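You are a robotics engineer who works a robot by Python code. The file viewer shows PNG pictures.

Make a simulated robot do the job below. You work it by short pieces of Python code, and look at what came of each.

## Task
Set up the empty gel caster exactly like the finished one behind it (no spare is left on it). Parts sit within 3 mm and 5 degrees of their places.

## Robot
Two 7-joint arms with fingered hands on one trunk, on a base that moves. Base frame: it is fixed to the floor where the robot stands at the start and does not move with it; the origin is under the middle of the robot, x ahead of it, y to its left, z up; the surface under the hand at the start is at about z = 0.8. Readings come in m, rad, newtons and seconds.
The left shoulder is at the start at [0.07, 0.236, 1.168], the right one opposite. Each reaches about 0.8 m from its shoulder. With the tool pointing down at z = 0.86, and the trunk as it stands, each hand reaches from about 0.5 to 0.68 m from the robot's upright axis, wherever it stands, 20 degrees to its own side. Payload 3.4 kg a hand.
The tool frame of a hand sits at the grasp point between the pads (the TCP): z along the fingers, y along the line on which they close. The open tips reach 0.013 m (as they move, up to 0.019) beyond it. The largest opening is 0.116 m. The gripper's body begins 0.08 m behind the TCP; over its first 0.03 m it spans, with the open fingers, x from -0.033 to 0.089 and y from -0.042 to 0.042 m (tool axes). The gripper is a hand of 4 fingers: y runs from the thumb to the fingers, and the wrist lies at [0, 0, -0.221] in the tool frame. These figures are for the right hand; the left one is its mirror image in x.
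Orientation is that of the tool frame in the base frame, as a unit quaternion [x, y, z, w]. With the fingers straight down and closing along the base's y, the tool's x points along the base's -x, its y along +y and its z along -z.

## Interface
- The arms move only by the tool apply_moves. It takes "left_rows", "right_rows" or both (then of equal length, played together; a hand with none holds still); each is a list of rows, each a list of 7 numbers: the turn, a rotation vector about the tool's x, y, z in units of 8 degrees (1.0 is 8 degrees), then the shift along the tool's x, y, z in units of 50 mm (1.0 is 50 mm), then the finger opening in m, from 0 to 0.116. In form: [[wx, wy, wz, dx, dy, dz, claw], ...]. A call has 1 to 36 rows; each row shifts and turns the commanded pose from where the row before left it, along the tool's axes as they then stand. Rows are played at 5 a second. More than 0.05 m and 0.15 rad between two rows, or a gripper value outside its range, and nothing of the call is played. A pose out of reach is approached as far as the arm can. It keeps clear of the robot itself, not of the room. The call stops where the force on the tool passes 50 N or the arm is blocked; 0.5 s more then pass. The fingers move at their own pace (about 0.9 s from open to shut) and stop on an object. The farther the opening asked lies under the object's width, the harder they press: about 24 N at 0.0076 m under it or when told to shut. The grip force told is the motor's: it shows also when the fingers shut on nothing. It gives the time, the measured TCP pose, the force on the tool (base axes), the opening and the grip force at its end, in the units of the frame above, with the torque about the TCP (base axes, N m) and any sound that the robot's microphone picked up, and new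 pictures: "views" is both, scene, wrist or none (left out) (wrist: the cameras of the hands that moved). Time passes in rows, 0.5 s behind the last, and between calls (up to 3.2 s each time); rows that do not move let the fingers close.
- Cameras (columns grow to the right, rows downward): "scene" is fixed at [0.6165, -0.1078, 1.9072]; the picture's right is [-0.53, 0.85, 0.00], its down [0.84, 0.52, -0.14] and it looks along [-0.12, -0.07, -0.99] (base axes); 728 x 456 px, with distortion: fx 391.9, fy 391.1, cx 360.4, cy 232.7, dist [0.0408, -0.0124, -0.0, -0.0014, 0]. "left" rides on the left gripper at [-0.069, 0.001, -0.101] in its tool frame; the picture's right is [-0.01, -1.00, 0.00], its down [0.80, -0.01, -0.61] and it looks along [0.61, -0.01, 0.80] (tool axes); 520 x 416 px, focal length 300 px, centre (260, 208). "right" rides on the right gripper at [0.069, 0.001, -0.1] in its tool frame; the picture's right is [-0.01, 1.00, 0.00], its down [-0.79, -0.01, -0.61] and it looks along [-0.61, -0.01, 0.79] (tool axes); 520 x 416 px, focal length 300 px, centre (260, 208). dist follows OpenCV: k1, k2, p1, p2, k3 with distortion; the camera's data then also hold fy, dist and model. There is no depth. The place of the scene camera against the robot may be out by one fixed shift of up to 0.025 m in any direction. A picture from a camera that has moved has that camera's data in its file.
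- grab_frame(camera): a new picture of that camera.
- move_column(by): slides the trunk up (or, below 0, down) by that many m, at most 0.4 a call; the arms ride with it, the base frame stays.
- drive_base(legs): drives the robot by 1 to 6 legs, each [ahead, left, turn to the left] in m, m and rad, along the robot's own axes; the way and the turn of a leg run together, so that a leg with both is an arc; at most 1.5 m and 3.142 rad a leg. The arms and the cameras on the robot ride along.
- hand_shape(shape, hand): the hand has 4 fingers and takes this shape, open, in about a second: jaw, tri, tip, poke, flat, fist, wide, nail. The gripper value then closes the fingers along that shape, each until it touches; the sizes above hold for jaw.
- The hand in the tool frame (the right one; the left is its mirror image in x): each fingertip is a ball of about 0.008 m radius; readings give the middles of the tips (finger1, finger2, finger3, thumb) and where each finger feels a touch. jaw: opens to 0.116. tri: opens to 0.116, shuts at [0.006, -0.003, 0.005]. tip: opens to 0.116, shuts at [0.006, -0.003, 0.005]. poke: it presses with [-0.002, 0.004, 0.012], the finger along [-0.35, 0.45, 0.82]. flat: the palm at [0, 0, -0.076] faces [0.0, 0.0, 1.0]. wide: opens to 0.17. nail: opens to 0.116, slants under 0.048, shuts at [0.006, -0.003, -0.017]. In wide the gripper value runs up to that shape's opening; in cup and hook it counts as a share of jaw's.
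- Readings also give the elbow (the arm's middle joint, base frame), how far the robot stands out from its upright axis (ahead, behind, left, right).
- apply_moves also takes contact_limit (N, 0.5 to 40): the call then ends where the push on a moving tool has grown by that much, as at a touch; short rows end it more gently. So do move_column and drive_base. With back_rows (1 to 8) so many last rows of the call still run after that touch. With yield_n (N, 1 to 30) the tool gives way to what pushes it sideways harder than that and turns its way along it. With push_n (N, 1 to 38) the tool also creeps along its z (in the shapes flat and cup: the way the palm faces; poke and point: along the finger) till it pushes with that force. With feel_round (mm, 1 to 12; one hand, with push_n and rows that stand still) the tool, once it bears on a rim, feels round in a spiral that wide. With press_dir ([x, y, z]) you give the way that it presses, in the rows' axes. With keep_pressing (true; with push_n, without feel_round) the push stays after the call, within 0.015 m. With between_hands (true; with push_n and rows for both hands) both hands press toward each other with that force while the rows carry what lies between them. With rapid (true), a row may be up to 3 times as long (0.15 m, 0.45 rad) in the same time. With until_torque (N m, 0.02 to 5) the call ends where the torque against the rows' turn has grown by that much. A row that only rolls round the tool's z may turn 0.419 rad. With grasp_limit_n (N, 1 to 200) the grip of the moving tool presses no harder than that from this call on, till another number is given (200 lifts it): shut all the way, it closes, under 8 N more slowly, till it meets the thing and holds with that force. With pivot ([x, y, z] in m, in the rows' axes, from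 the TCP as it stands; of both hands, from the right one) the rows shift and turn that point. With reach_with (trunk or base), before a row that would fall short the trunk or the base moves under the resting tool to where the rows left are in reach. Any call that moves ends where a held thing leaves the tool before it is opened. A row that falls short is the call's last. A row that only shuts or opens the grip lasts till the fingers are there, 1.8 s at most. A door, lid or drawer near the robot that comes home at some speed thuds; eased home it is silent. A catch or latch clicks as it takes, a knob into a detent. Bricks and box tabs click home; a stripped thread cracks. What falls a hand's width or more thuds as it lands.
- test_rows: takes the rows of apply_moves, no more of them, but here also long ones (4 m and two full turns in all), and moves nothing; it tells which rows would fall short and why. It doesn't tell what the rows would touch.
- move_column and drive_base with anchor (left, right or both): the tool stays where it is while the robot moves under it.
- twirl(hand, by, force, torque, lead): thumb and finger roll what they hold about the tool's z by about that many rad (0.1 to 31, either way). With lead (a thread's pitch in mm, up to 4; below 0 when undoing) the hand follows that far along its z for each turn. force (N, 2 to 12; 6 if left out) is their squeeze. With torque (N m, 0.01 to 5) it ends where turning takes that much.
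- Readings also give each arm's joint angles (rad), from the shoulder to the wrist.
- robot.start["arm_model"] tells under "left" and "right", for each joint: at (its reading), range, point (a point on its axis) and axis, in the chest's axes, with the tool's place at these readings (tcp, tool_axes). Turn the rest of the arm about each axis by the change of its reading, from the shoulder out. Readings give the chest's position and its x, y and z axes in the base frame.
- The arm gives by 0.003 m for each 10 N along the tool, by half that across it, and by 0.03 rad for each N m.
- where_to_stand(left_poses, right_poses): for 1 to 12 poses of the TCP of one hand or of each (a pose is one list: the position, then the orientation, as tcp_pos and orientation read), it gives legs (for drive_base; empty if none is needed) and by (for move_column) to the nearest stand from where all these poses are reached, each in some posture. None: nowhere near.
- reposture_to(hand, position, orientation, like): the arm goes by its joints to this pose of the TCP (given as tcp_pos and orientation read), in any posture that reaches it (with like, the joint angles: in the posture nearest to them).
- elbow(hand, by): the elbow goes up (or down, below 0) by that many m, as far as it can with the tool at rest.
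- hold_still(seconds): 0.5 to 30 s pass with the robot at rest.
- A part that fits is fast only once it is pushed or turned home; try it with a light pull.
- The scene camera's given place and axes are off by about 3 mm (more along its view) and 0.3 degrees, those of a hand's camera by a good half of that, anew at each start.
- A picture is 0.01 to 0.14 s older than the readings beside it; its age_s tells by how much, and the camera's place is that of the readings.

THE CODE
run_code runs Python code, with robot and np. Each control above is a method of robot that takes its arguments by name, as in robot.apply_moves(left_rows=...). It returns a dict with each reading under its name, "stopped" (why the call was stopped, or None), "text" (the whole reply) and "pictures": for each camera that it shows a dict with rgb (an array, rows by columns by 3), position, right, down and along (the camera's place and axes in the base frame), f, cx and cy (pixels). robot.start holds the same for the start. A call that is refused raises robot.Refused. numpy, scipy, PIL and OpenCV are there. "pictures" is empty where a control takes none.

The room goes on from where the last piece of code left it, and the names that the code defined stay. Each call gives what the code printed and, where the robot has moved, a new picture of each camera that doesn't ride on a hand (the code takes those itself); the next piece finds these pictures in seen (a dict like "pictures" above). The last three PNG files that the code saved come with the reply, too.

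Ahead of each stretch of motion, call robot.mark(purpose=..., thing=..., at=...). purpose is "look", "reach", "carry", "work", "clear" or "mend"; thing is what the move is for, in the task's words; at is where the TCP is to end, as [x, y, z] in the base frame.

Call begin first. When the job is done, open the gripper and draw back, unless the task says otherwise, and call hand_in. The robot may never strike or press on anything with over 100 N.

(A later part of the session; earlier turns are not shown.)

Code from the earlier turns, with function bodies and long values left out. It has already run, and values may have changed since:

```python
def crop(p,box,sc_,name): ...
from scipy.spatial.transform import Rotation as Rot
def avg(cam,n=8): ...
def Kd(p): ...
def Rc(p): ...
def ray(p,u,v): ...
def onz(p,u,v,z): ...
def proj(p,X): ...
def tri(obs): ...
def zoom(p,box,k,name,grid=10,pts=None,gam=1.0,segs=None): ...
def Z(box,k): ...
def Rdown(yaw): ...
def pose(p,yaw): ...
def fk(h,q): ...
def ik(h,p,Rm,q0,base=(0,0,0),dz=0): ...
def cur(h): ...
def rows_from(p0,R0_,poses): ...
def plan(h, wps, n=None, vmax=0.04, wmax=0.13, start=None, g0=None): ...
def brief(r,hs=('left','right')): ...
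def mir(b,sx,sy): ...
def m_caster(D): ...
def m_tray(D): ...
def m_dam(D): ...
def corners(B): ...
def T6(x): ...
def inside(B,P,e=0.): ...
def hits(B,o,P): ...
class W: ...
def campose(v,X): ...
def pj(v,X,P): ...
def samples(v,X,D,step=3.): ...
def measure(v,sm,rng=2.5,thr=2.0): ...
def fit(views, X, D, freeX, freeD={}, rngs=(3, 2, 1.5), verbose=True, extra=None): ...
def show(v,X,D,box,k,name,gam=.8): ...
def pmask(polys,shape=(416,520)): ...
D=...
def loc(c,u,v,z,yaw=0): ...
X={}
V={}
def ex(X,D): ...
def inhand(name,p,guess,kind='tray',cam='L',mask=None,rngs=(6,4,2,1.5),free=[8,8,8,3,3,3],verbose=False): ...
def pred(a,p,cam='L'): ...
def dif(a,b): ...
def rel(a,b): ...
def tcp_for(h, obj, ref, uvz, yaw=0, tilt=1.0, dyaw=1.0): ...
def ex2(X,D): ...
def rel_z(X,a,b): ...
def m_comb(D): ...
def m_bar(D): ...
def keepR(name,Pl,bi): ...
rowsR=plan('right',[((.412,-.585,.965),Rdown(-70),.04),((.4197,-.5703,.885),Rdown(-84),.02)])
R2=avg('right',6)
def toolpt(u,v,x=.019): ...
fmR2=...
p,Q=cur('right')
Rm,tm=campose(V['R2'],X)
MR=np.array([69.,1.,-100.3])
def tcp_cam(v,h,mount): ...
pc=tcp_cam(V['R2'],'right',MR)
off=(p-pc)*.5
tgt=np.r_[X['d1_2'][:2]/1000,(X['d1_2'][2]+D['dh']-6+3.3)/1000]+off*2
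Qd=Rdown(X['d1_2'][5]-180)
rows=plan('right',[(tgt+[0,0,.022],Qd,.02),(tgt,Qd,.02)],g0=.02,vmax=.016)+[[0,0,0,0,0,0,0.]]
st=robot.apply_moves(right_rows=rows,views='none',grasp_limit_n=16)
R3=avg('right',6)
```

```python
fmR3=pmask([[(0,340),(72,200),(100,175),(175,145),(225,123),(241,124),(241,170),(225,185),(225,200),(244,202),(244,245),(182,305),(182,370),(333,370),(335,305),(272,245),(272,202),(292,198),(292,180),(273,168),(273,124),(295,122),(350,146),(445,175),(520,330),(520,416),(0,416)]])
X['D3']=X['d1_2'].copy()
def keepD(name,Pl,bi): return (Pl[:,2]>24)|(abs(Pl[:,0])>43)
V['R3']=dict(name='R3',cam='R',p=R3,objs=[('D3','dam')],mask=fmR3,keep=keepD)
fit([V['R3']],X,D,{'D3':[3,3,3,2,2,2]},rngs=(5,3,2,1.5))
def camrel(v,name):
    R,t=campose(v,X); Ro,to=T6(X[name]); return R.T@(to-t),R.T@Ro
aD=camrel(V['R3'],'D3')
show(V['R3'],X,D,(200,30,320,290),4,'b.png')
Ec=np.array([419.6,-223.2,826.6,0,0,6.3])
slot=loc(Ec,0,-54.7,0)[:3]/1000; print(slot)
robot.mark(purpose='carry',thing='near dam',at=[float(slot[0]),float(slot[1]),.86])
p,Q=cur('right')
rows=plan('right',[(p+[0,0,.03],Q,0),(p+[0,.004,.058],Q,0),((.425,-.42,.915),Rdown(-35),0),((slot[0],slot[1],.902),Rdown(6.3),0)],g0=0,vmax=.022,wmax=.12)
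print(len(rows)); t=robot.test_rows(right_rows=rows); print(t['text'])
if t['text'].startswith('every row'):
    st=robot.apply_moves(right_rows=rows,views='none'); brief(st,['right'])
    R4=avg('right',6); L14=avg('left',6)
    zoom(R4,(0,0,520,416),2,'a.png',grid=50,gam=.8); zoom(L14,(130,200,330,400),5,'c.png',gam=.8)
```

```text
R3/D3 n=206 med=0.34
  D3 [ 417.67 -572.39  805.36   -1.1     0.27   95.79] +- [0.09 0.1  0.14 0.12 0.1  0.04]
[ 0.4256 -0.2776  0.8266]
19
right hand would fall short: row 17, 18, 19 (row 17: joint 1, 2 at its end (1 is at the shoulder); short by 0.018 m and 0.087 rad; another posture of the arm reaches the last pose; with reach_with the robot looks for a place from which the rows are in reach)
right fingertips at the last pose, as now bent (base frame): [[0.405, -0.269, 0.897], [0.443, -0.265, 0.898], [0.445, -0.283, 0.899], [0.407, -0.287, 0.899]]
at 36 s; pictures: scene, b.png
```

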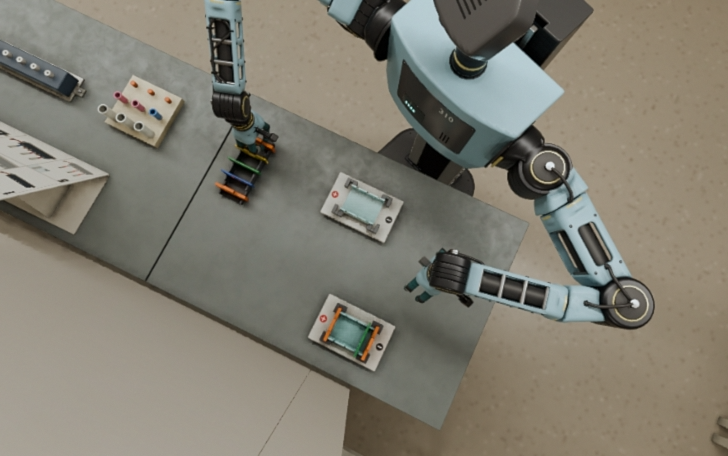

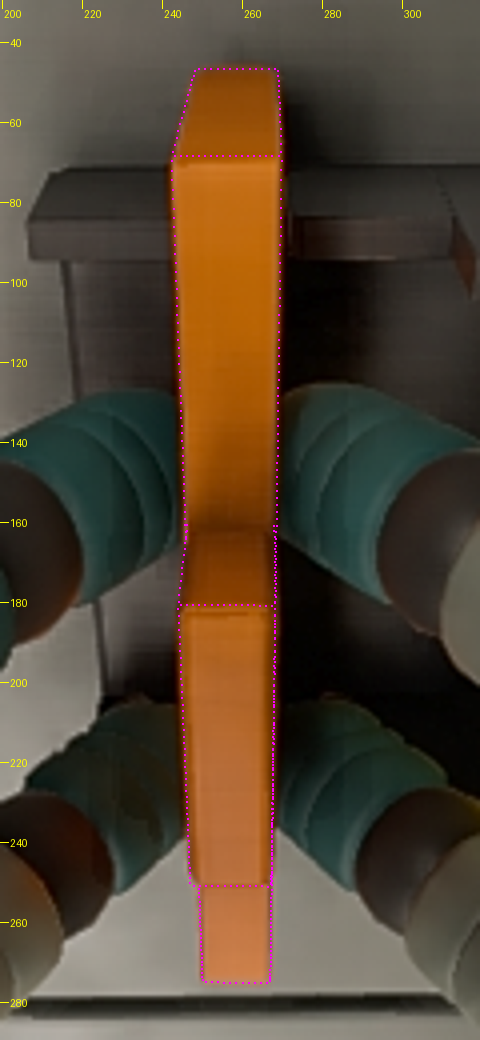

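```python
base=(.1116,-.1471,-.259)
def fkw(h,q):
    a,b,pts=fk(h,q); Rb=Rot.from_euler('z',base[2]).as_matrix(); o=np.array([base[0]+.002,base[1]+.002,1.168])
    return Rb@a+o,Rb@b,Rb@pts[3]+o
qn=np.array(st['right_joint angles']); print(fkw('right',qn)[0])
qa,e,el=ik('right',(.418,-.572,.95),Rdown(-84).as_matrix(),qn,base); print('lifted',qa,e,el)
for q0 in ([1.4,.95,-1.3,2.2,1.6,-1.7,-.5],[1.0,.95,-1.0,2.2,1.5,-1.8,-.5]):
    qb,e,el=ik('right',(.4256,-.2776,.95),Rdown(6).as_matrix(),np.array(q0),base); print('target',qb,e,el)
    for s in np.linspace(0,1,9):
        a,b,el=fkw('right',qa*(1-s)+qb*s); print('  ',a,'tilt',round(np.degrees(np.arccos(-b[2,2])),1),el)
for via in [(.36,-.58,.92),(.33,-.58,.92),(.30,-.58,.92),(.30,-.52,.92),(.33,-.62,.92),(.50,-.45,.92),(.55,-.35,.92)]:
    rows=plan('right',[(p+[0,0,.03],Q,0),(p+[0,0,.058],Q,0),(via,Rdown(-55),0),((slot[0],slot[1],.902),Rdown(6.3),0)],g0=0,vmax=.03,wmax=.12)
    print(via,len(rows),robot.test_rows(right_rows=rows)['text'].split('\n')[0][:160])
```

```text
[ 0.4156 -0.5715  0.8409]
lifted [-0.4994  2.0463  0.3235  2.04    1.8631 -1.1976  0.2433] 4.170328975425912e-07 [ 0.1401 -0.6436  1.2743]
target [ 1.61    0.5397 -1.6013  2.1384  1.5962 -1.5422 -0.3367] 6.248596724173398e-07 [ 0.3279 -0.5663  1.1793]
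code36:11: RuntimeWarning: invalid value encountered in arccos
  a,b,el=fkw('right',qa*(1-s)+qb*s); print('  ',a,'tilt',round(np.degrees(np.arccos(-b[2,2])),1),el)
   [ 0.42  -0.57   0.949] tilt nan [ 0.1421 -0.6416  1.2733]
   [ 0.3985 -0.5906  0.9446] tilt 5.5 [ 0.0964 -0.653   1.2401]
   [ 0.3933 -0.5738  0.9296] tilt 13.2 [ 0.0756 -0.6589  1.1925]
   [ 0.4059 -0.5273  0.9178] tilt 21.0 [ 0.0836 -0.6599  1.1428]
   [ 0.4262 -0.4619  0.9181] tilt 26.9 [ 0.1182 -0.6556  1.1037]
   [ 0.4409 -0.3905  0.9297] tilt 28.7 [ 0.1716 -0.645   1.0853]
   [ 0.4425 -0.3271  0.9436] tilt 25.0 [ 0.2326 -0.6269  1.0928]
   [ 0.4342 -0.2855  0.9504] tilt 15.3 [ 0.2888 -0.6001  1.1257]
   [ 0.4276 -0.2756  0.949 ] tilt nan [ 0.3299 -0.5643  1.1783]
target [ 1.5046  0.5382 -1.5066  2.1384  1.5417 -1.625  -0.3369] 8.065065951184073e-07 [ 0.3279 -0.566   1.1558]
   [ 0.42  -0.57   0.949] tilt nan [ 0.1421 -0.6416  1.2733]
   [ 0.3969 -0.5912  0.9437] tilt 4.9 [ 0.0974 -0.6531  1.2398]
   [ 0.3892 -0.5765  0.9277] tilt 11.9 [ 0.0763 -0.659   1.1924]
   [ 0.399  -0.533   0.9139] tilt 19.3 [ 0.0827 -0.6597  1.1423]
   [ 0.4179 -0.4709  0.9116] tilt 24.8 [ 0.115  -0.655   1.1014]
   [ 0.4337 -0.402   0.9212] tilt 26.7 [ 0.1663 -0.644   1.0792]
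   [ 0.4385 -0.339   0.9354] tilt 23.4 [ 0.2266 -0.6257  1.0813]
   [ 0.4334 -0.2939  0.9457] tilt 14.4 [ 0.2845 -0.5992  1.108 ]
   [ 0.4276 -0.2756  0.949 ] tilt nan [ 0.3299 -0.564   1.1548]
(0.36, -0.58, 0.92) 19 right hand would fall short: row 18, 19 (row 18: joint 1, 2 at its end (1 is at the shoulder); short by 0.02 m and 0.035 rad; another posture of the arm reaches
(0.33, -0.58, 0.92) 19 right hand would fall short: row 18, 19 (row 18: joint 1, 2 at its end (1 is at the shoulder); short by 0.02 m and 0.035 rad; another posture of the arm reaches
(0.3, -0.58, 0.92) 20 right hand would fall short: row 13, 14 (row 13: joint 4 at its end (1 is at the shoulder); short by 0.026 m and 0.087 rad; another posture of the arm reaches t
(0.3, -0.52, 0.92) 18 right hand would fall short: row 7, 8, 9, 10 (row 7: joint 4 at its end (1 is at the shoulder); short by 0.007 m and 0.017 rad; another posture of the arm reach
(0.33, -0.62, 0.92) 22 right hand would fall short: row 21, 22 (row 21: joint 1, 2 at its end (1 is at the shoulder); short by 0.017 m and 0.017 rad; another posture of the arm reache
(0.5, -0.45, 0.92) 18 right hand would fall short: row 14, 15, 16, 17, 18 (row 14: joint 1, 2 at its end (1 is at the shoulder); short by 0.021 m and 0.122 rad; another posture of th
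(0.55, -0.35, 0.92) 22 right hand would fall short: row 10, 11, 12, 13, 14, 15, 16, 17 (row 10: joint 1, 2 at its end (1 is at the shoulder); short by 0.009 m and 0.017 rad; another p
at 36 s; pictures: scene
```

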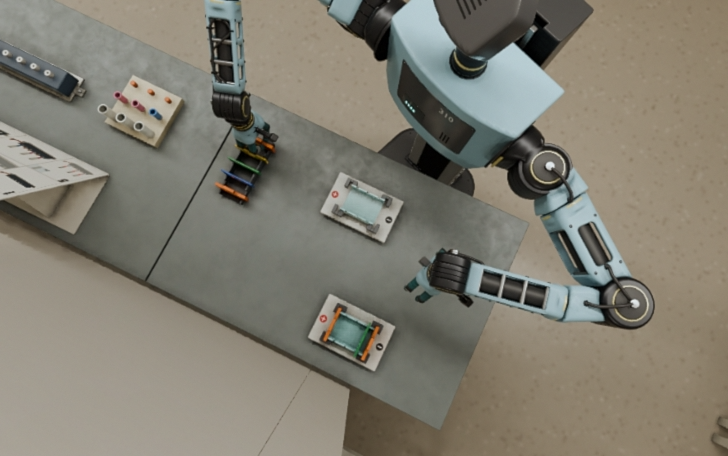

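```python
robot.mark(purpose='carry',thing='near dam',at=[float(slot[0]),float(slot[1]),.86])
p,Q=cur('right')
rows=plan('right',[(p+[0,0,.03],Q,0),((p[0],p[1],.96),Q,0)],g0=0,vmax=.024)
st=robot.apply_moves(right_rows=rows,views='none'); brief(st,['right'])
assert st['stopped'] is None and st['right_finger_force']>10
st=robot.reposture_to(hand='right',position=[float(slot[0]),float(slot[1]),.945],orientation=list(map(float,Rdown(6.3).as_quat())),like=[1.61,.54,-1.6,2.14,1.6,-1.54,-.34]); brief(st,['right'])
R4=avg('right',6); L14=avg('left',6)
zoom(R4,(0,0,520,416),2,'a.png',grid=50,gam=.8); zoom(L14,(130,200,330,400),5,'c.png',gam=.8)
```

```text
t 37.7 stopped None
right [0.4179, -0.5707, 0.963] yaw,p,r [-84.16   0.08   0.09] F [0.0, 0.4, -1.1] T [0.01, -0.03, -0.01] gap 0.0051 grip 16.5 q [-0.394, 2.066, 0.255, 2.061, 1.906, -1.206, 0.229]
   right_touch [[0.0195, 0.0044, 0.0046], [-0.0193, 0.0039, 0.0043], [-0.0193, -0.004, 0.0042], [0.0197, -0.0042, 0.004]]
   right joints allow a turn about the tool's z of [2.967, -3.142]
Traceback (most recent call last):
  File "code37", line 7, in <module>
    st=robot.reposture_to(hand='right',position=[float(slot[0]),float(slot[1]),.945],orientation=list(map(float,Rdown(6.3).as_quat())),like=[1.61,.54,-1.6,2.14,1.6,-1.54,-.34]); brief(st,['right'])
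Refused: it found no way there; nothing moved
at 38 s; pictures: scene
```

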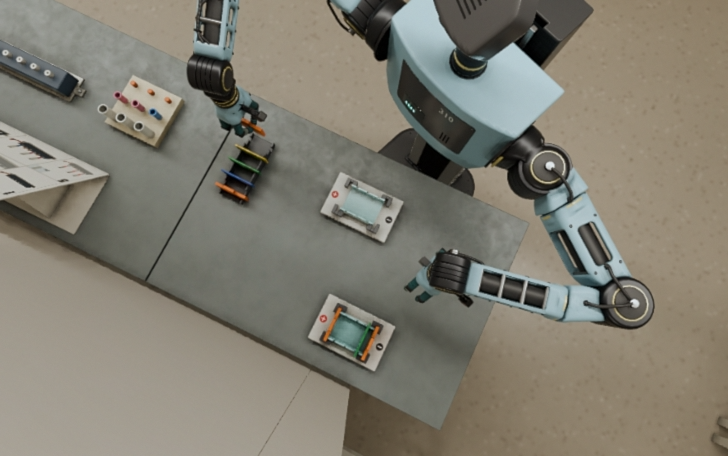

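```python
p,Q=cur('right')
end=((slot[0],slot[1],.902),Rdown(6.3),0)
for via,y1,via2,y2 in [((.32,-.58,.95),-70,(.38,-.45,.93),-35),((.30,-.58,.95),-70,(.38,-.45,.93),-35),((.33,-.55,.95),-70,(.39,-.43,.93),-30),((.35,-.52,.94),-65,(.39,-.42,.92),-30),((.33,-.56,.93),-70,(.38,-.44,.91),-30),((.31,-.60,.94),-70,(.36,-.48,.92),-35),((.29,-.62,.94),-70,(.36,-.48,.92),-35)]:
    rows=plan('right',[(via,Rdown(y1),0),(via2,Rdown(y2),0),end],g0=0,vmax=.03,wmax=.12)
    print(via,len(rows),robot.test_rows(right_rows=rows)['text'].split('\n')[0][:130])
qn=np.array(st['right_joint angles'])
def sim(qa,qb):
    r=[fkw('right',qa*(1-s)+qb*s) for s in np.linspace(0,1,15)]
    return round(max(np.degrees(np.arccos(min(1,-b[2,2]))) for a,b,e in r),1),round(min(a[2] for a,b,e in r),3)
for tp,y in [((.4256,-.2776,.945),6),((.41,-.40,.95),-30),((.39,-.47,.96),-50),((.36,-.52,.96),-60)]:
    for q0 in ([1.6,.6,-1.6,2.14,1.6,-1.5,-.3],[.8,1.1,-.8,2.3,1.6,-1.8,-.3],[2.2,.9,-2.,2.2,1.9,-1.2,-.3]):
        qb,e,el=ik('right',tp,Rdown(y).as_matrix(),np.array(q0),base); print(tp,np.round(qb,2),round(e,4),sim(qn,qb))
```

```text
(0.32, -0.58, 0.95) 17 every row is in reach
(0.3, -0.58, 0.95) 18 every row is in reach
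(0.33, -0.55, 0.95) 17 every row is in reach
(0.35, -0.52, 0.94) 16 right hand would fall short: row 14, 15, 16 (row 14: joint 1, 2 at its end (1 is at the shoulder); short by 0.005 m and 0.017 rad;
(0.33, -0.56, 0.93) 17 every row is in reach
(0.31, -0.6, 0.94) 19 every row is in reach
(0.29, -0.62, 0.94) 20 every row is in reach
(0.4256, -0.2776, 0.945) [ 1.7   0.53 -1.7   2.14  1.63 -1.46 -0.34] 0.0 (np.float64(30.4), np.float64(0.928))
(0.4256, -0.2776, 0.945) [ 1.46  0.54 -1.48  2.14  1.51 -1.65 -0.34] 0.0 (np.float64(25.3), np.float64(0.915))
(0.4256, -0.2776, 0.945) [ 1.92  0.49 -1.9   2.14  1.76 -1.28 -0.36] 0.0 (np.float64(36.2), np.float64(0.939))
(0.41, -0.4, 0.95) [ 1.7   1.   -1.7   2.28  1.61 -1.51 -0.03] 0.0 (np.float64(18.6), np.float64(0.934))
(0.41, -0.4, 0.95) [ 1.33  0.99 -1.32  2.28  1.51 -1.69 -0.03] 0.0 (np.float64(13.8), np.float64(0.928))
(0.41, -0.4, 0.95) [ 1.94  0.97 -1.95  2.28  1.69 -1.38 -0.04] 0.0 (np.float64(22.7), np.float64(0.937))
(0.39, -0.47, 0.96) [ 1.69  1.28 -1.66  2.32  1.62 -1.57  0.08] 0.0 (np.float64(11.7), np.float64(0.944))
(0.39, -0.47, 0.96) [ 1.18  1.25 -1.12  2.32  1.54 -1.71  0.08] 0.0 (np.float64(7.5), np.float64(0.945))
(0.39, -0.47, 0.96) [ 1.96  1.26 -1.94  2.32  1.66 -1.49  0.07] 0.0 (np.float64(14.7), np.float64(0.944))
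(0.36, -0.52, 0.96) [ 1.61  1.51 -1.57  2.35  1.6  -1.6   0.06] 0.0 (np.float64(5.6), np.float64(0.952))
(0.36, -0.52, 0.96) [ 0.89  1.49 -0.84  2.35  1.58 -1.65  0.06] 0.0 (np.float64(2.4), np.float64(0.955))
(0.36, -0.52, 0.96) [ 1.92  1.5  -1.89  2.35  1.61 -1.58  0.06] 0.0 (np.float64(7.5), np.float64(0.949))
at 38 s; pictures: scene
```

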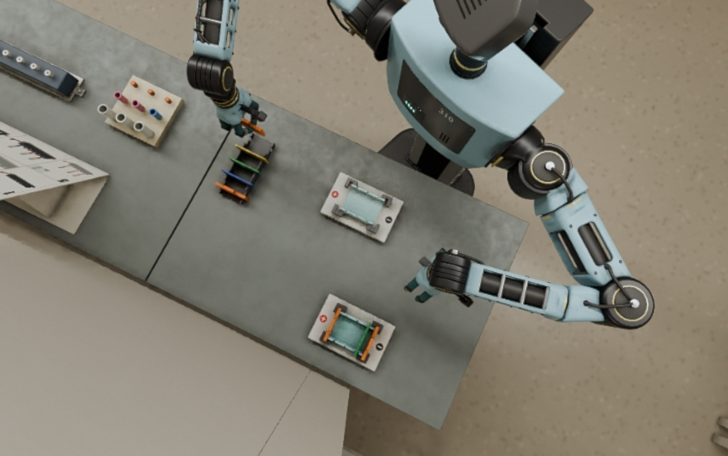

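```python
slotm=loc(Ec,0,54.7,0)[:3]/1000
for via,y1,via2,y2 in [((.32,-.58,.95),-70,(.38,-.45,.93),-35),((.30,-.58,.95),-70,(.38,-.45,.93),-35),((.33,-.55,.95),-70,(.39,-.43,.93),-30),((.31,-.56,.95),-70,(.39,-.43,.93),-30),((.31,-.60,.94),-70,(.36,-.48,.92),-35),((.29,-.62,.94),-70,(.36,-.48,.92),-35)]:
    rows=plan('right',[(via,Rdown(y1),0),(via2,Rdown(y2),0),end],g0=0,vmax=.03,wmax=.12)
    more=plan('right',[((slotm[0],slotm[1],.902),Rdown(6.3),0),((slotm[0],slotm[1],.86),Rdown(6.3),0)],g0=0,start=(np.array(end[0]),end[1]))
    print(via,len(rows),robot.test_rows(right_rows=rows+more)['text'].split('\n')[0][:130])
```

```text
(0.32, -0.58, 0.95) 17 every row is in reach
(0.3, -0.58, 0.95) 18 every row is in reach
(0.33, -0.55, 0.95) 17 every row is in reach
(0.31, -0.56, 0.95) 17 every row is in reach
(0.31, -0.6, 0.94) 19 every row is in reach
(0.29, -0.62, 0.94) 20 every row is in reach
at 38 s; pictures: scene
```

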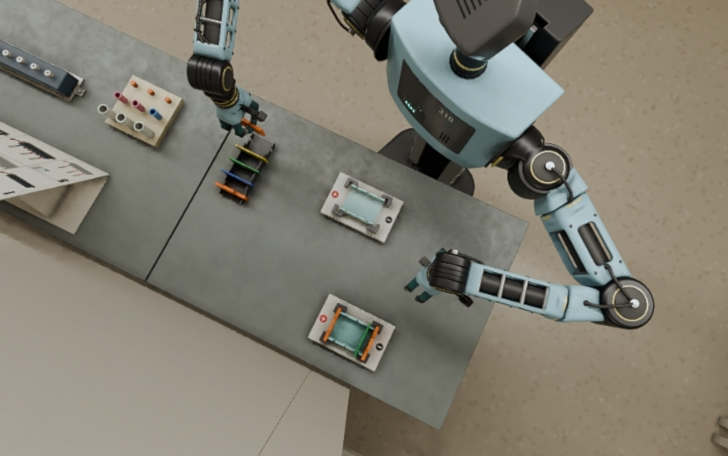

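```python
robot.mark(purpose='carry',thing='near dam',at=[float(slot[0]),float(slot[1]),.86])
rows=plan('right',[((.315,-.575,.95),Rdown(-70),0),((.38,-.45,.93),Rdown(-35),0),end],g0=0,vmax=.028,wmax=.11)
t=robot.test_rows(right_rows=rows+more)['text']; print(len(rows),t)
assert t.startswith('every row')
st=robot.apply_moves(right_rows=rows,views='none'); brief(st,['right'])
R4=avg('right',6); L14=avg('left',6)
zoom(R4,(0,0,520,416),2,'a.png',grid=50,gam=.8); zoom(L14,(130,200,330,400),5,'c.png',gam=.8)
```

```text
18 every row is in reach
right fingertips at the last pose, as now bent (base frame): [[0.394, -0.162, 0.852], [0.431, -0.158, 0.853], [0.433, -0.176, 0.853], [0.396, -0.18, 0.853]]
t 42.3 stopped None
right [0.4264, -0.2771, 0.8995] yaw,p,r [ 6.19  0.14 -0.45] F [-0.6, 0.2, 0.1] T [0.02, 0.01, 0.04] gap 0.0052 grip 15.7 q [1.134, 0.515, -1.33, 2.145, 1.255, -1.789, -0.387]
   right_touch [[0.0194, 0.0035, 0.0037], [-0.0187, 0.0042, 0.0042], [-0.0189, -0.0037, 0.0047], [0.019, -0.0033, 0.004]]
   right joints allow a turn about the tool's z of [3.491, -2.618]
at 42 s; pictures: scene, a.png, c.png
```

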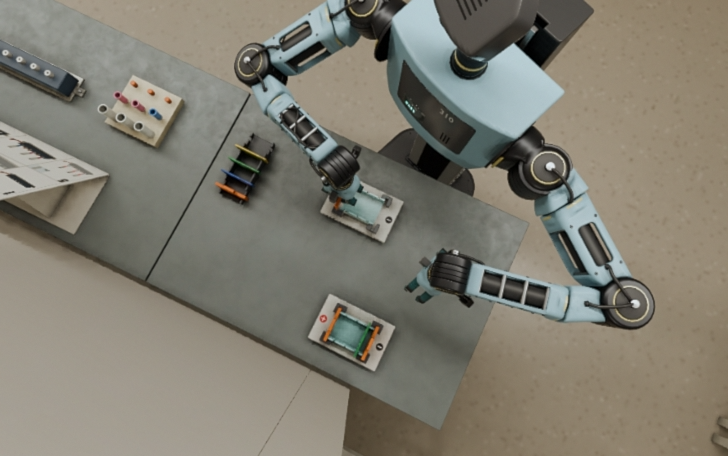

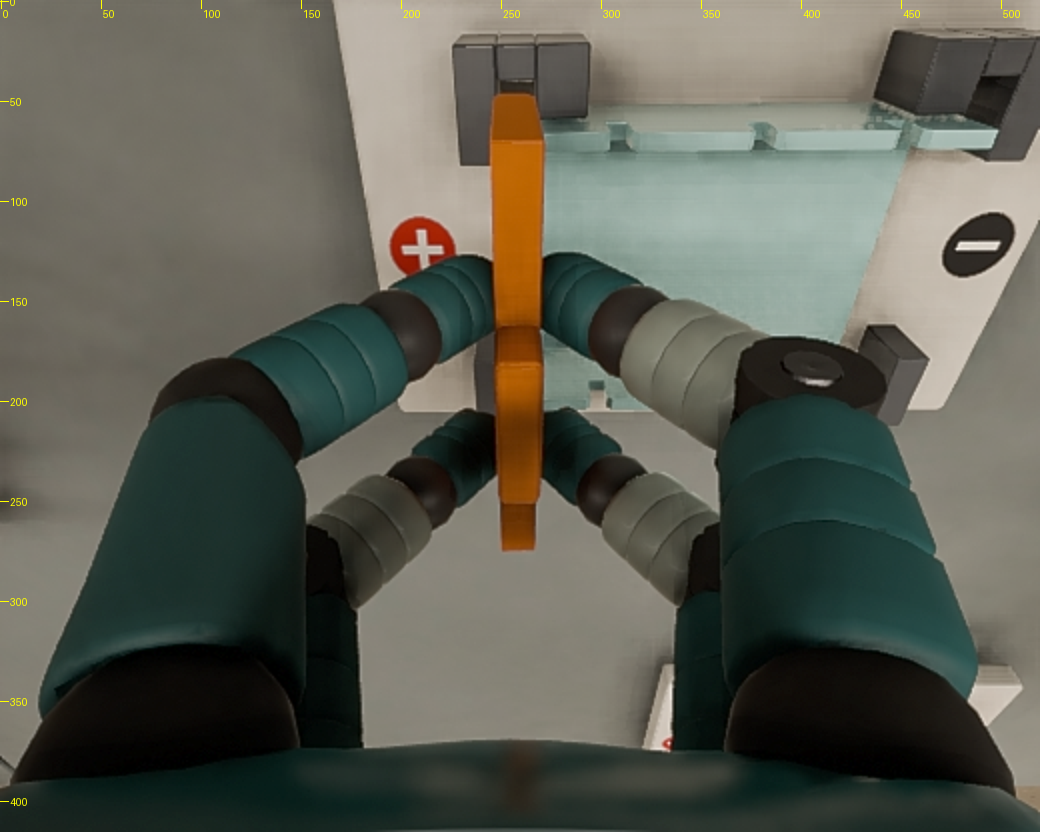

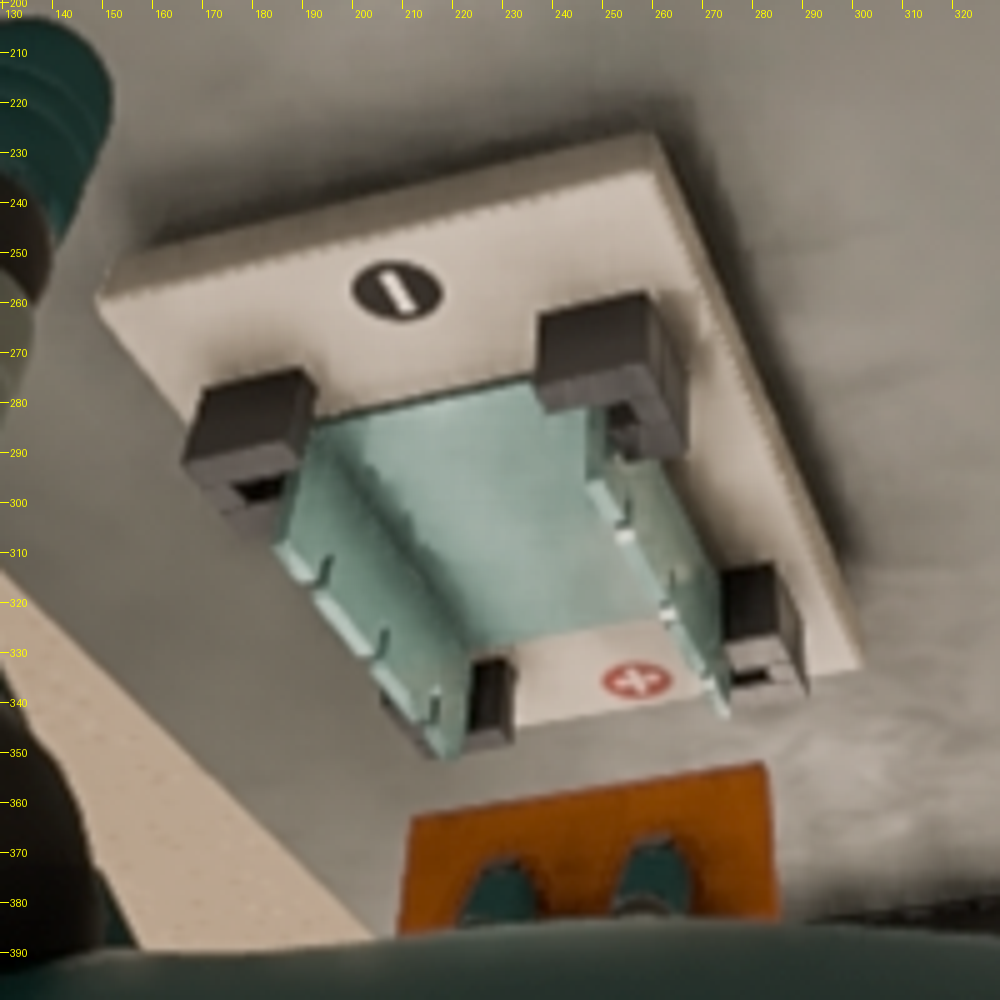

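```python
fmL=pmask([[(0,185),(35,160),(70,135),(105,116),(137,138),(115,200),(157,215),(140,270),(128,320),(165,386),(360,380),(380,300),(364,215),(395,198),(388,140),(415,119),(470,145),(520,190),(520,416),(0,416)]])
X['Ec']=Ec.copy(); X['Tc']=loc(Ec,0,.4,0)
REL={'Tc':('tray',np.array([0,.4,0,0,0,0.]))}
def comp(a,b):
    Ra,ta=T6(a);Rb,tb=T6(b); return np.r_[ta+Ra@tb,Rot.from_matrix(Ra@Rb).as_euler('xyz',degrees=True)]
def keepAll(name,Pl,bi):
    if name=='H' and HK=='dam': return (Pl[:,2]>24)|(abs(Pl[:,0])>43)|(Pl[:,2]<1)
    return np.ones(len(Pl),bool)
def look(pr,pl,a,kind,maskR,useL=True,verbose=True,freeT=False,maskL=None):
    global HK,vR,vL; HK=kind
    X['H']=pred(a,pr,'R')
    for k,(kk,r) in REL.items(): X[k]=comp(X['Ec'],r)
    fixed=[('Ec','caster')]+[(k,v[0]) for k,v in REL.items()]
    vR=dict(name='nowR',cam='R',p=pr,objs=[('H',kind)]+fixed,mask=maskR,keep=keepAll)
    vL=dict(name='nowL',cam='L',p=pl,objs=[('H',kind)]+fixed,mask=fmL if maskL is None else maskL,keep=keepAll,wt=.7)
    # the caster stays put: the views' own places are fitted to it
    X['v_nowR']=np.zeros(6); X['v_nowL']=np.zeros(6)
    v1=dict(vR,keep=lambda n,P,b:np.full(len(P),n!='H'))
    fit([v1],X,D,{'v_nowR':[3,3,3,.3,.3,.3]},rngs=(6,4,2.5),verbose=False)
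    R,t=campose(vR,X); X['H']=np.r_[t+R@a[0],Rot.from_matrix(R@a[1]).as_euler('xyz',degrees=True)]
    v2=dict(vR,keep=lambda n,P,b:keepAll(n,P,b)&(n=='H'))
    fit([v2],X,D,{'H':[2,2,1,3,1,1]},rngs=(4,2.5),verbose=False)
    fx={'H':[2,2,2,3,1,1],'v_nowR':[3,3,3,.3,.3,.3]}; vs=[vR]
    if useL:
        fit([dict(vL,keep=lambda n,P,b:np.full(len(P),n!='H'))],X,D,{'v_nowL':[3,3,3,.3,.3,.3]},rngs=(4,2.5),verbose=False)
        fx['v_nowL']=[3,3,3,.3,.3,.3]; vs.append(vL)
    if freeT: fx['Tc']=[1,1,0,0,0,.5]
    fit(vs,X,D,fx,rngs=(2,1.5),verbose=verbose)
    print('held in caster',rel('H','Ec'),'tray',rel('Tc','Ec'))
    return camrel(vR,'H')
aD=look(R4,L14,aD,'dam',fmR3,freeT=True)
show(vR,X,D,(200,0,330,130),7,'a.png');show(vL,X,D,(130,200,330,400),5,'b.png');show(vR,X,D,(400,0,520,130),7,'c.png')
```

```text
nowR/H n=182 med=0.24; nowR/Ec n=325 med=0.31; nowR/Tc n=263 med=0.23; nowL/H n=48 med=0.32; nowL/Ec n=349 med=0.41; nowL/Tc n=177 med=0.20
  H [ 424.39 -278.39  871.01    1.94   -0.35 -174.36] +- [0.1  0.11 0.18 0.14 0.13 0.05]
  v_nowR [ 0.85  1.12 -1.28  0.22 -0.12 -0.07] +- [0.24 0.17 0.16 0.06 0.07 0.05]
  v_nowL [-0.71  1.09 -0.05  0.04 -0.08 -0.03] +- [0.78 0.71 0.7  0.12 0.13 0.09]
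  Tc [ 419.74 -222.55  826.6     0.      0.      6.19] +- [0.03 0.06 0.04]
held in caster (array([ -1.29, -55.38,  44.41]), array([  1.94,  -0.35, 179.34])) tray (array([0.21, 0.63, 0.  ]), array([ 0.  ,  0.  , -0.11]))
at 42 s; pictures: a.png, b.png, c.png
```

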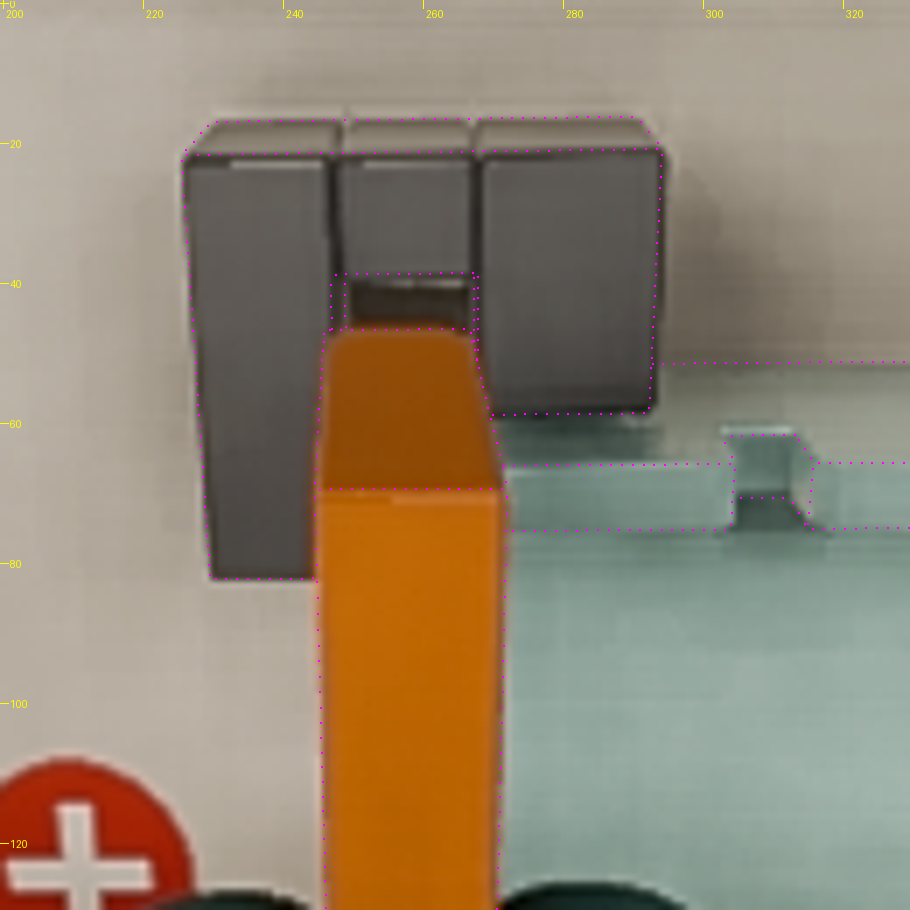

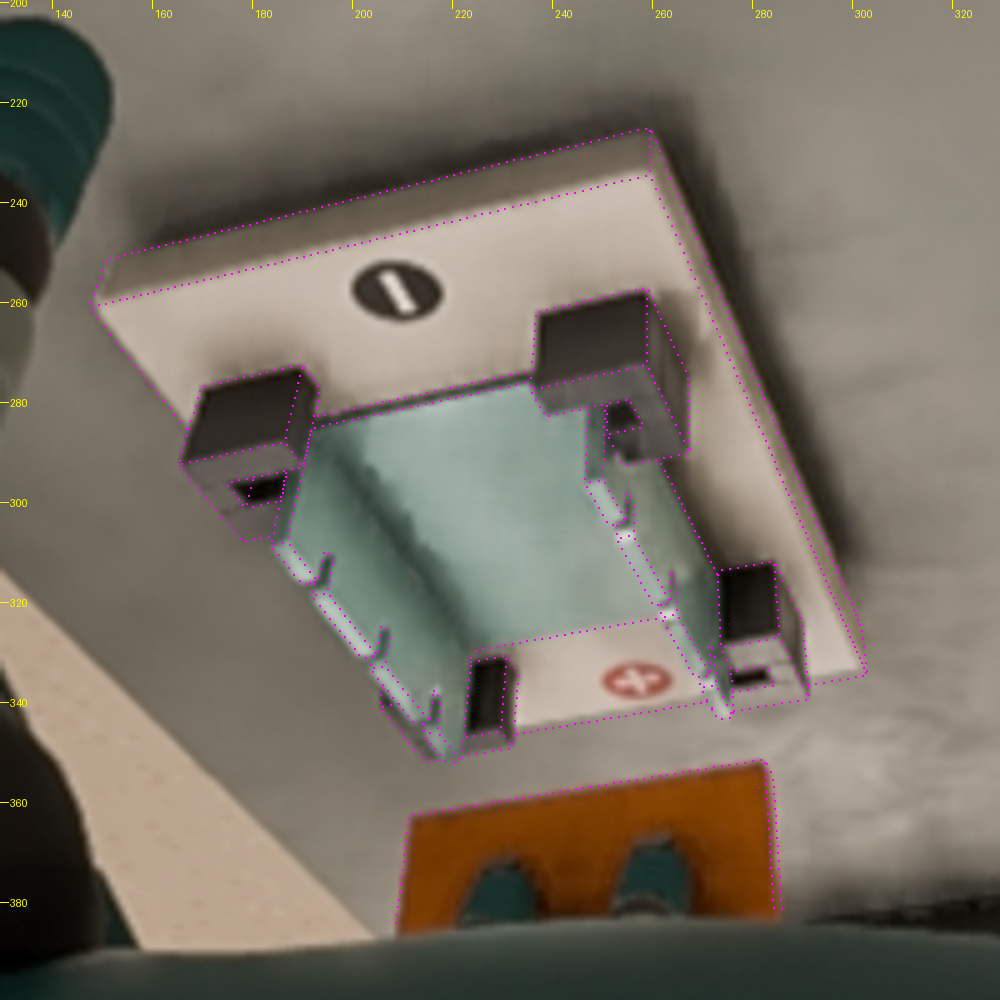

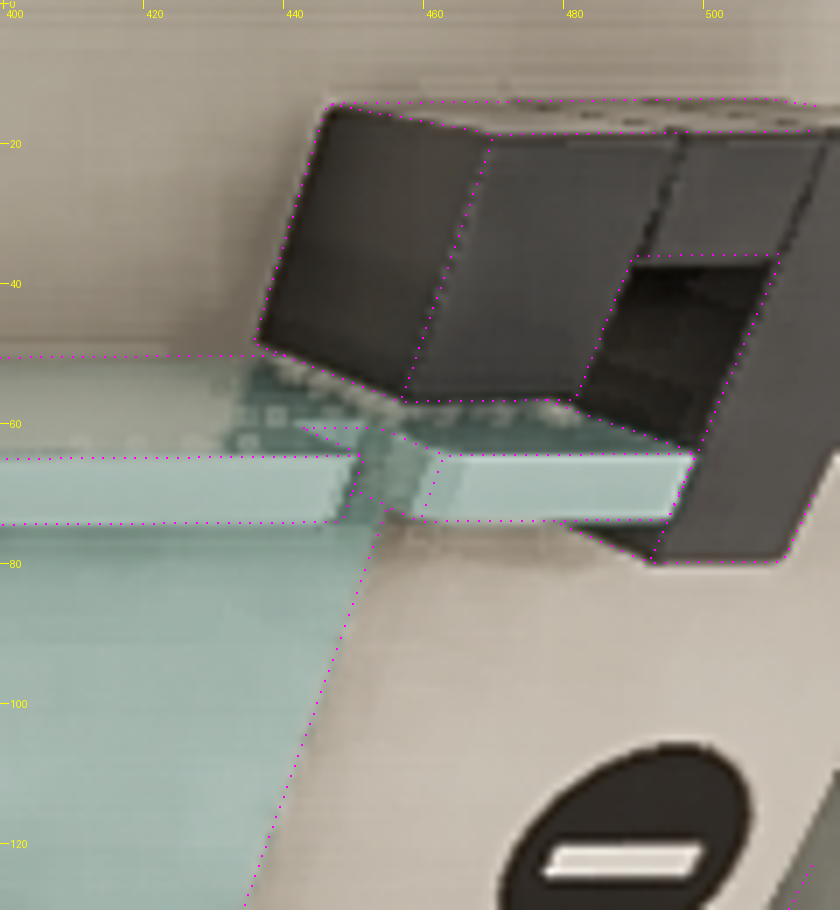

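```python
REL['Tc']=('tray',np.array([.15,.6,0,0,0,-.1]))
def go(h,uvzs,yaw,tilt=1.,dyaw=1.,g=0.,**kw):
    global st
    w=[(*tcp_for(h,'H','Ec',q,yaw=yaw,tilt=tilt,dyaw=dyaw),g) for q in uvzs]
    st=robot.apply_moves(**{h+'_rows':rows_from(*cur(h),w)},views='none',**kw); brief(st,[h])
robot.mark(purpose='carry',thing='near dam',at=[float(slot[0]),float(slot[1]),.857])
go('right',[(0,-54.8,z) for z in (39,32,27,25)],180,tilt=.9,contact_limit=3)
R5=avg('right',6); L15=avg('left',6)
aD=look(R5,L15,aD,'dam',fmR3)
show(vR,X,D,(200,0,330,130),7,'a.png');show(vL,X,D,(190,290,310,390),8,'b.png')
```

```text
t 44.5 stopped None
right [0.4262, -0.2767, 0.88] yaw,p,r [ 6.65 -0.09  1.6 ] F [0.3, 1.0, -0.8] T [0.03, -0.03, 0.0] gap 0.0052 grip 16.4 q [1.091, 0.548, -1.351, 2.14, 1.211, -1.723, -0.433]
   right_touch [[0.0188, 0.0046, 0.0042], [-0.0185, 0.0038, 0.0044], [-0.0191, -0.0041, 0.0036], [0.0184, -0.0038, 0.0041]]
   right joints allow a turn about the tool's z of [3.491, -2.618]
nowR/H n=181 med=0.23; nowR/Ec n=308 med=0.33; nowR/Tc n=269 med=0.23; nowL/H n=87 med=0.67; nowL/Ec n=321 med=0.37; nowL/Tc n=177 med=0.22
  H [ 425.05 -277.61  850.06   -0.91   -0.23 -173.47] +- [0.09 0.09 0.16 0.14 0.12 0.05]
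  v_nowR [ 0.02  1.77 -2.28  0.2   0.2  -0.02] +- [0.17 0.12 0.13 0.05 0.06 0.04]
  v_nowL [-0.56  1.9   0.1   0.17 -0.15 -0.12] +- [0.78 0.79 0.68 0.14 0.13 0.09]
held in caster (array([ -0.56, -54.68,  23.46]), array([  -0.91,   -0.23, -179.77])) tray (array([0.15, 0.6 , 0.  ]), array([ 0. ,  0. , -0.1]))
at 44 s; pictures: scene, a.png, b.png
```

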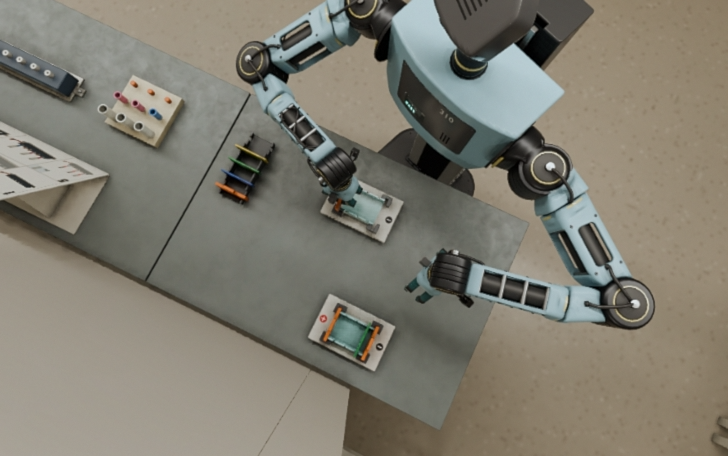

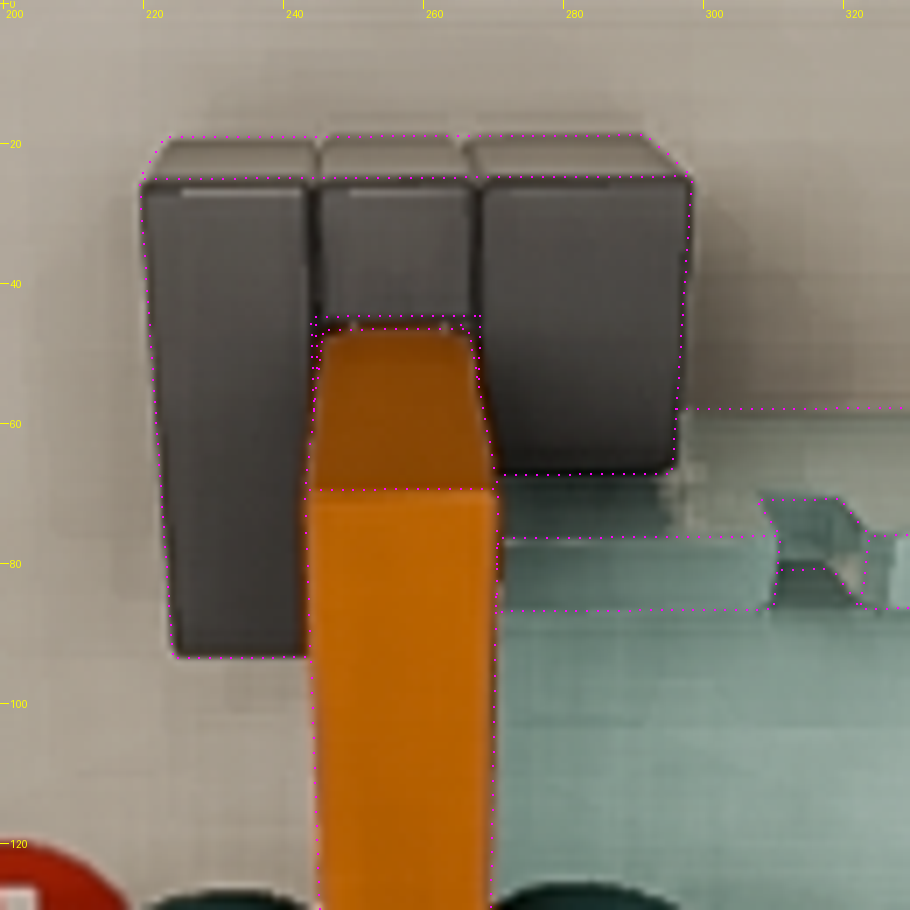

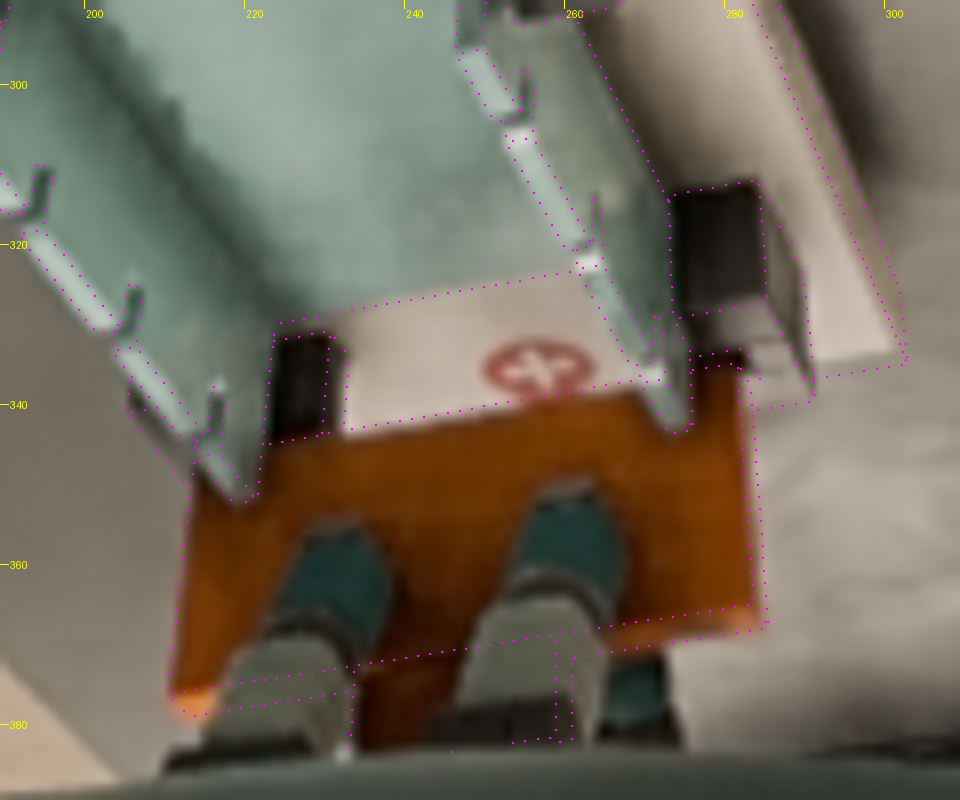

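```python
go('right',[(0,-54.7,z) for z in (23.3,21.5,18,12,6,2,0,-1.5)],180,tilt=.55,dyaw=.6,contact_limit=3)
R6=avg('right',6); L16=avg('left',6)
aD=look(R6,L16,aD,'dam',fmR3)
show(vR,X,D,(200,0,330,130),7,'a.png');show(vL,X,D,(190,290,310,390),8,'b.png')
```

```text
t 46.4 stopped None
right [0.4273, -0.2772, 0.8566] yaw,p,r [ 6.76 -0.18  1.14] F [-0.6, 0.2, 2.1] T [-0.01, 0.01, 0.0] gap 0.0052 grip 16.0 q [1.059, 0.545, -1.395, 2.108, 1.148, -1.682, -0.45]
   right_touch [[0.0196, 0.004, 0.0035], [-0.0189, 0.004, 0.0046], [-0.0184, -0.0039, 0.0046], [0.0186, -0.005, 0.0039]]
   right joints allow a turn about the tool's z of [3.665, -2.618]
nowR/H n=168 med=0.30; nowR/Ec n=296 med=0.34; nowR/Tc n=313 med=0.33; nowL/H n=69 med=0.53; nowL/Ec n=316 med=0.37; nowL/Tc n=175 med=0.19
  H [ 426.92 -277.55  826.23   -0.45    0.24 -173.47] +- [0.16 0.12 0.15 0.16 0.17 0.05]
  v_nowR [-0.04  0.99 -1.4   0.26  0.23  0.03] +- [0.1  0.08 0.09 0.04 0.04 0.03]
  v_nowL [-0.55  1.72 -0.3   0.16 -0.13 -0.12] +- [0.78 0.74 0.68 0.13 0.13 0.09]
held in caster (array([  1.31, -54.83,  -0.37]), array([  -0.45,    0.24, -179.77])) tray (array([0.15, 0.6 , 0.  ]), array([ 0. ,  0. , -0.1]))
at 46 s; pictures: scene, a.png, b.png
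```

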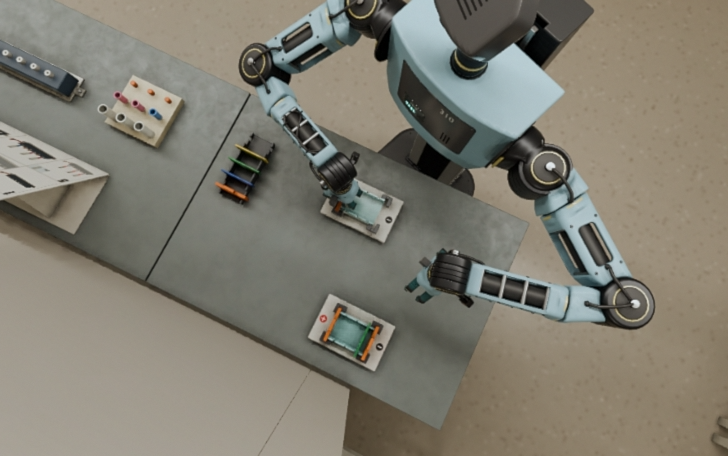

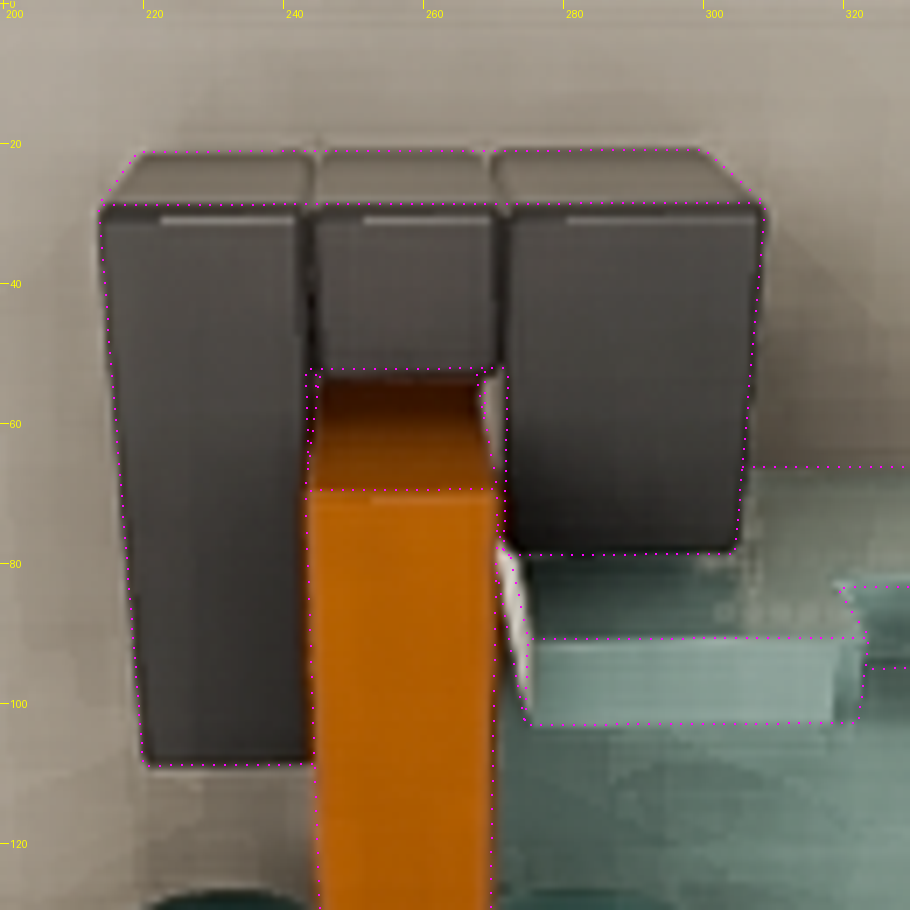

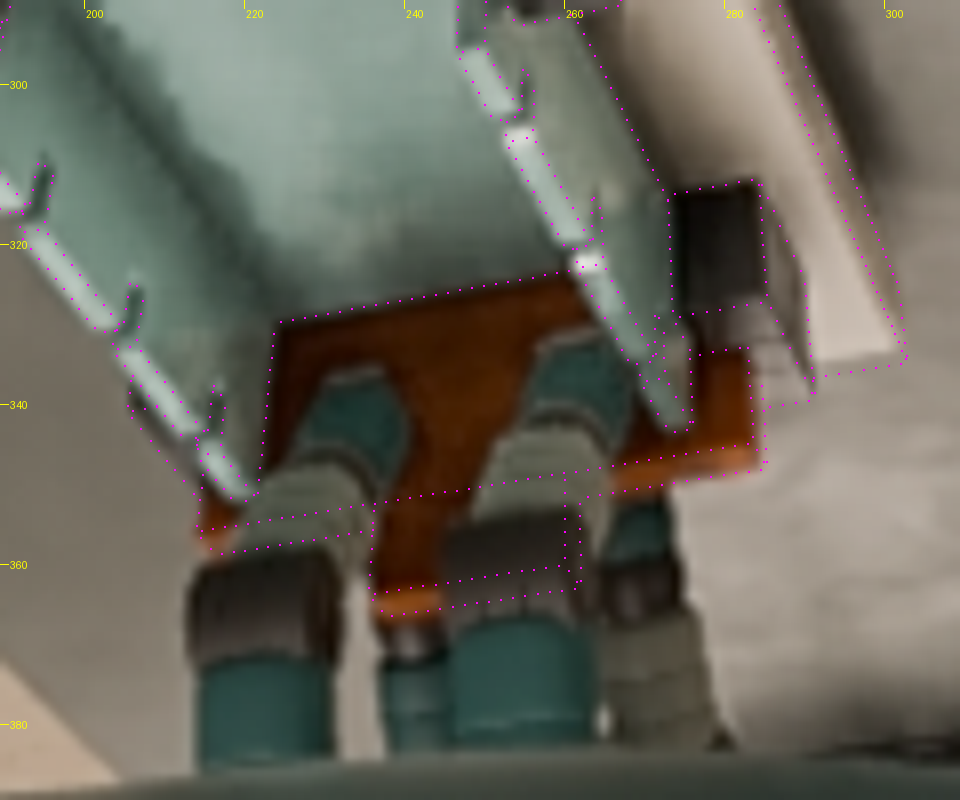

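```python
p,Q=cur('right')
d2=np.array([.5785,-.5552,.885])
up=[[0,0,0,0,0,0,.02]]+plan('right',[(p+[0,0,.022],Q,.02),(p+[.002,-.004,.05],Q,.02),((.50,-.42,.925),Rdown(-40),.02),(d2,Rdown(-84.2),.02)],g0=.02,vmax=.032,wmax=.125)
back=plan('right',[(d2-[0,0,.046],Rdown(-84.2),.02),(d2+[0,0,.02],Rdown(-84.2),.02),((slotm[0],slotm[1],.902),Rdown(6.3),0)],g0=.02,start=(d2,Rdown(-84.2)),vmax=.049,wmax=.145)
print(len(up),len(back)); 
t=robot.test_rows(right_rows=up)['text']; print(t)
print(robot.test_rows(right_rows=up+rows_from(d2,Rdown(-84.2),[(d2-[0,0,.046],Rdown(-84.2),.02),(d2+[0,0,.02],Rdown(-84.2),.02),((slotm[0],slotm[1],.902),Rdown(6.3),0)]))['text'])
assert t.startswith('every row')
robot.mark(purpose='clear',thing='near dam',at=list(map(float,p+[0,0,.05])))
k=5
print(np.round(np.array(up)[:7],2))
```

```text
18 20
every row is in reach
right fingertips at the last pose, as now bent (base frame): [[0.585, -0.536, 0.88], [0.589, -0.574, 0.88], [0.571, -0.575, 0.88], [0.567, -0.538, 0.88]]
every row is in reach
right fingertips at the last pose, as now bent (base frame): [[0.394, -0.162, 0.897], [0.431, -0.158, 0.897], [0.433, -0.176, 0.897], [0.396, -0.18, 0.897]]
[[ 0.    0.    0.    0.    0.    0.    0.02]
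 [ 0.   -0.    0.   -0.    0.   -0.24  0.02]
 [ 0.    0.    0.   -0.01 -0.01 -0.52  0.02]
 [ 0.01 -0.    0.42 -0.05 -0.14 -0.3   0.02]
 [ 0.02 -0.01  0.83 -0.11 -0.26 -0.1   0.02]
 [ 0.02 -0.01  0.83 -0.2  -0.35 -0.08  0.02]
 [ 0.02 -0.01  0.83 -0.29 -0.39 -0.06  0.02]]
at 46 s; pictures: scene
```

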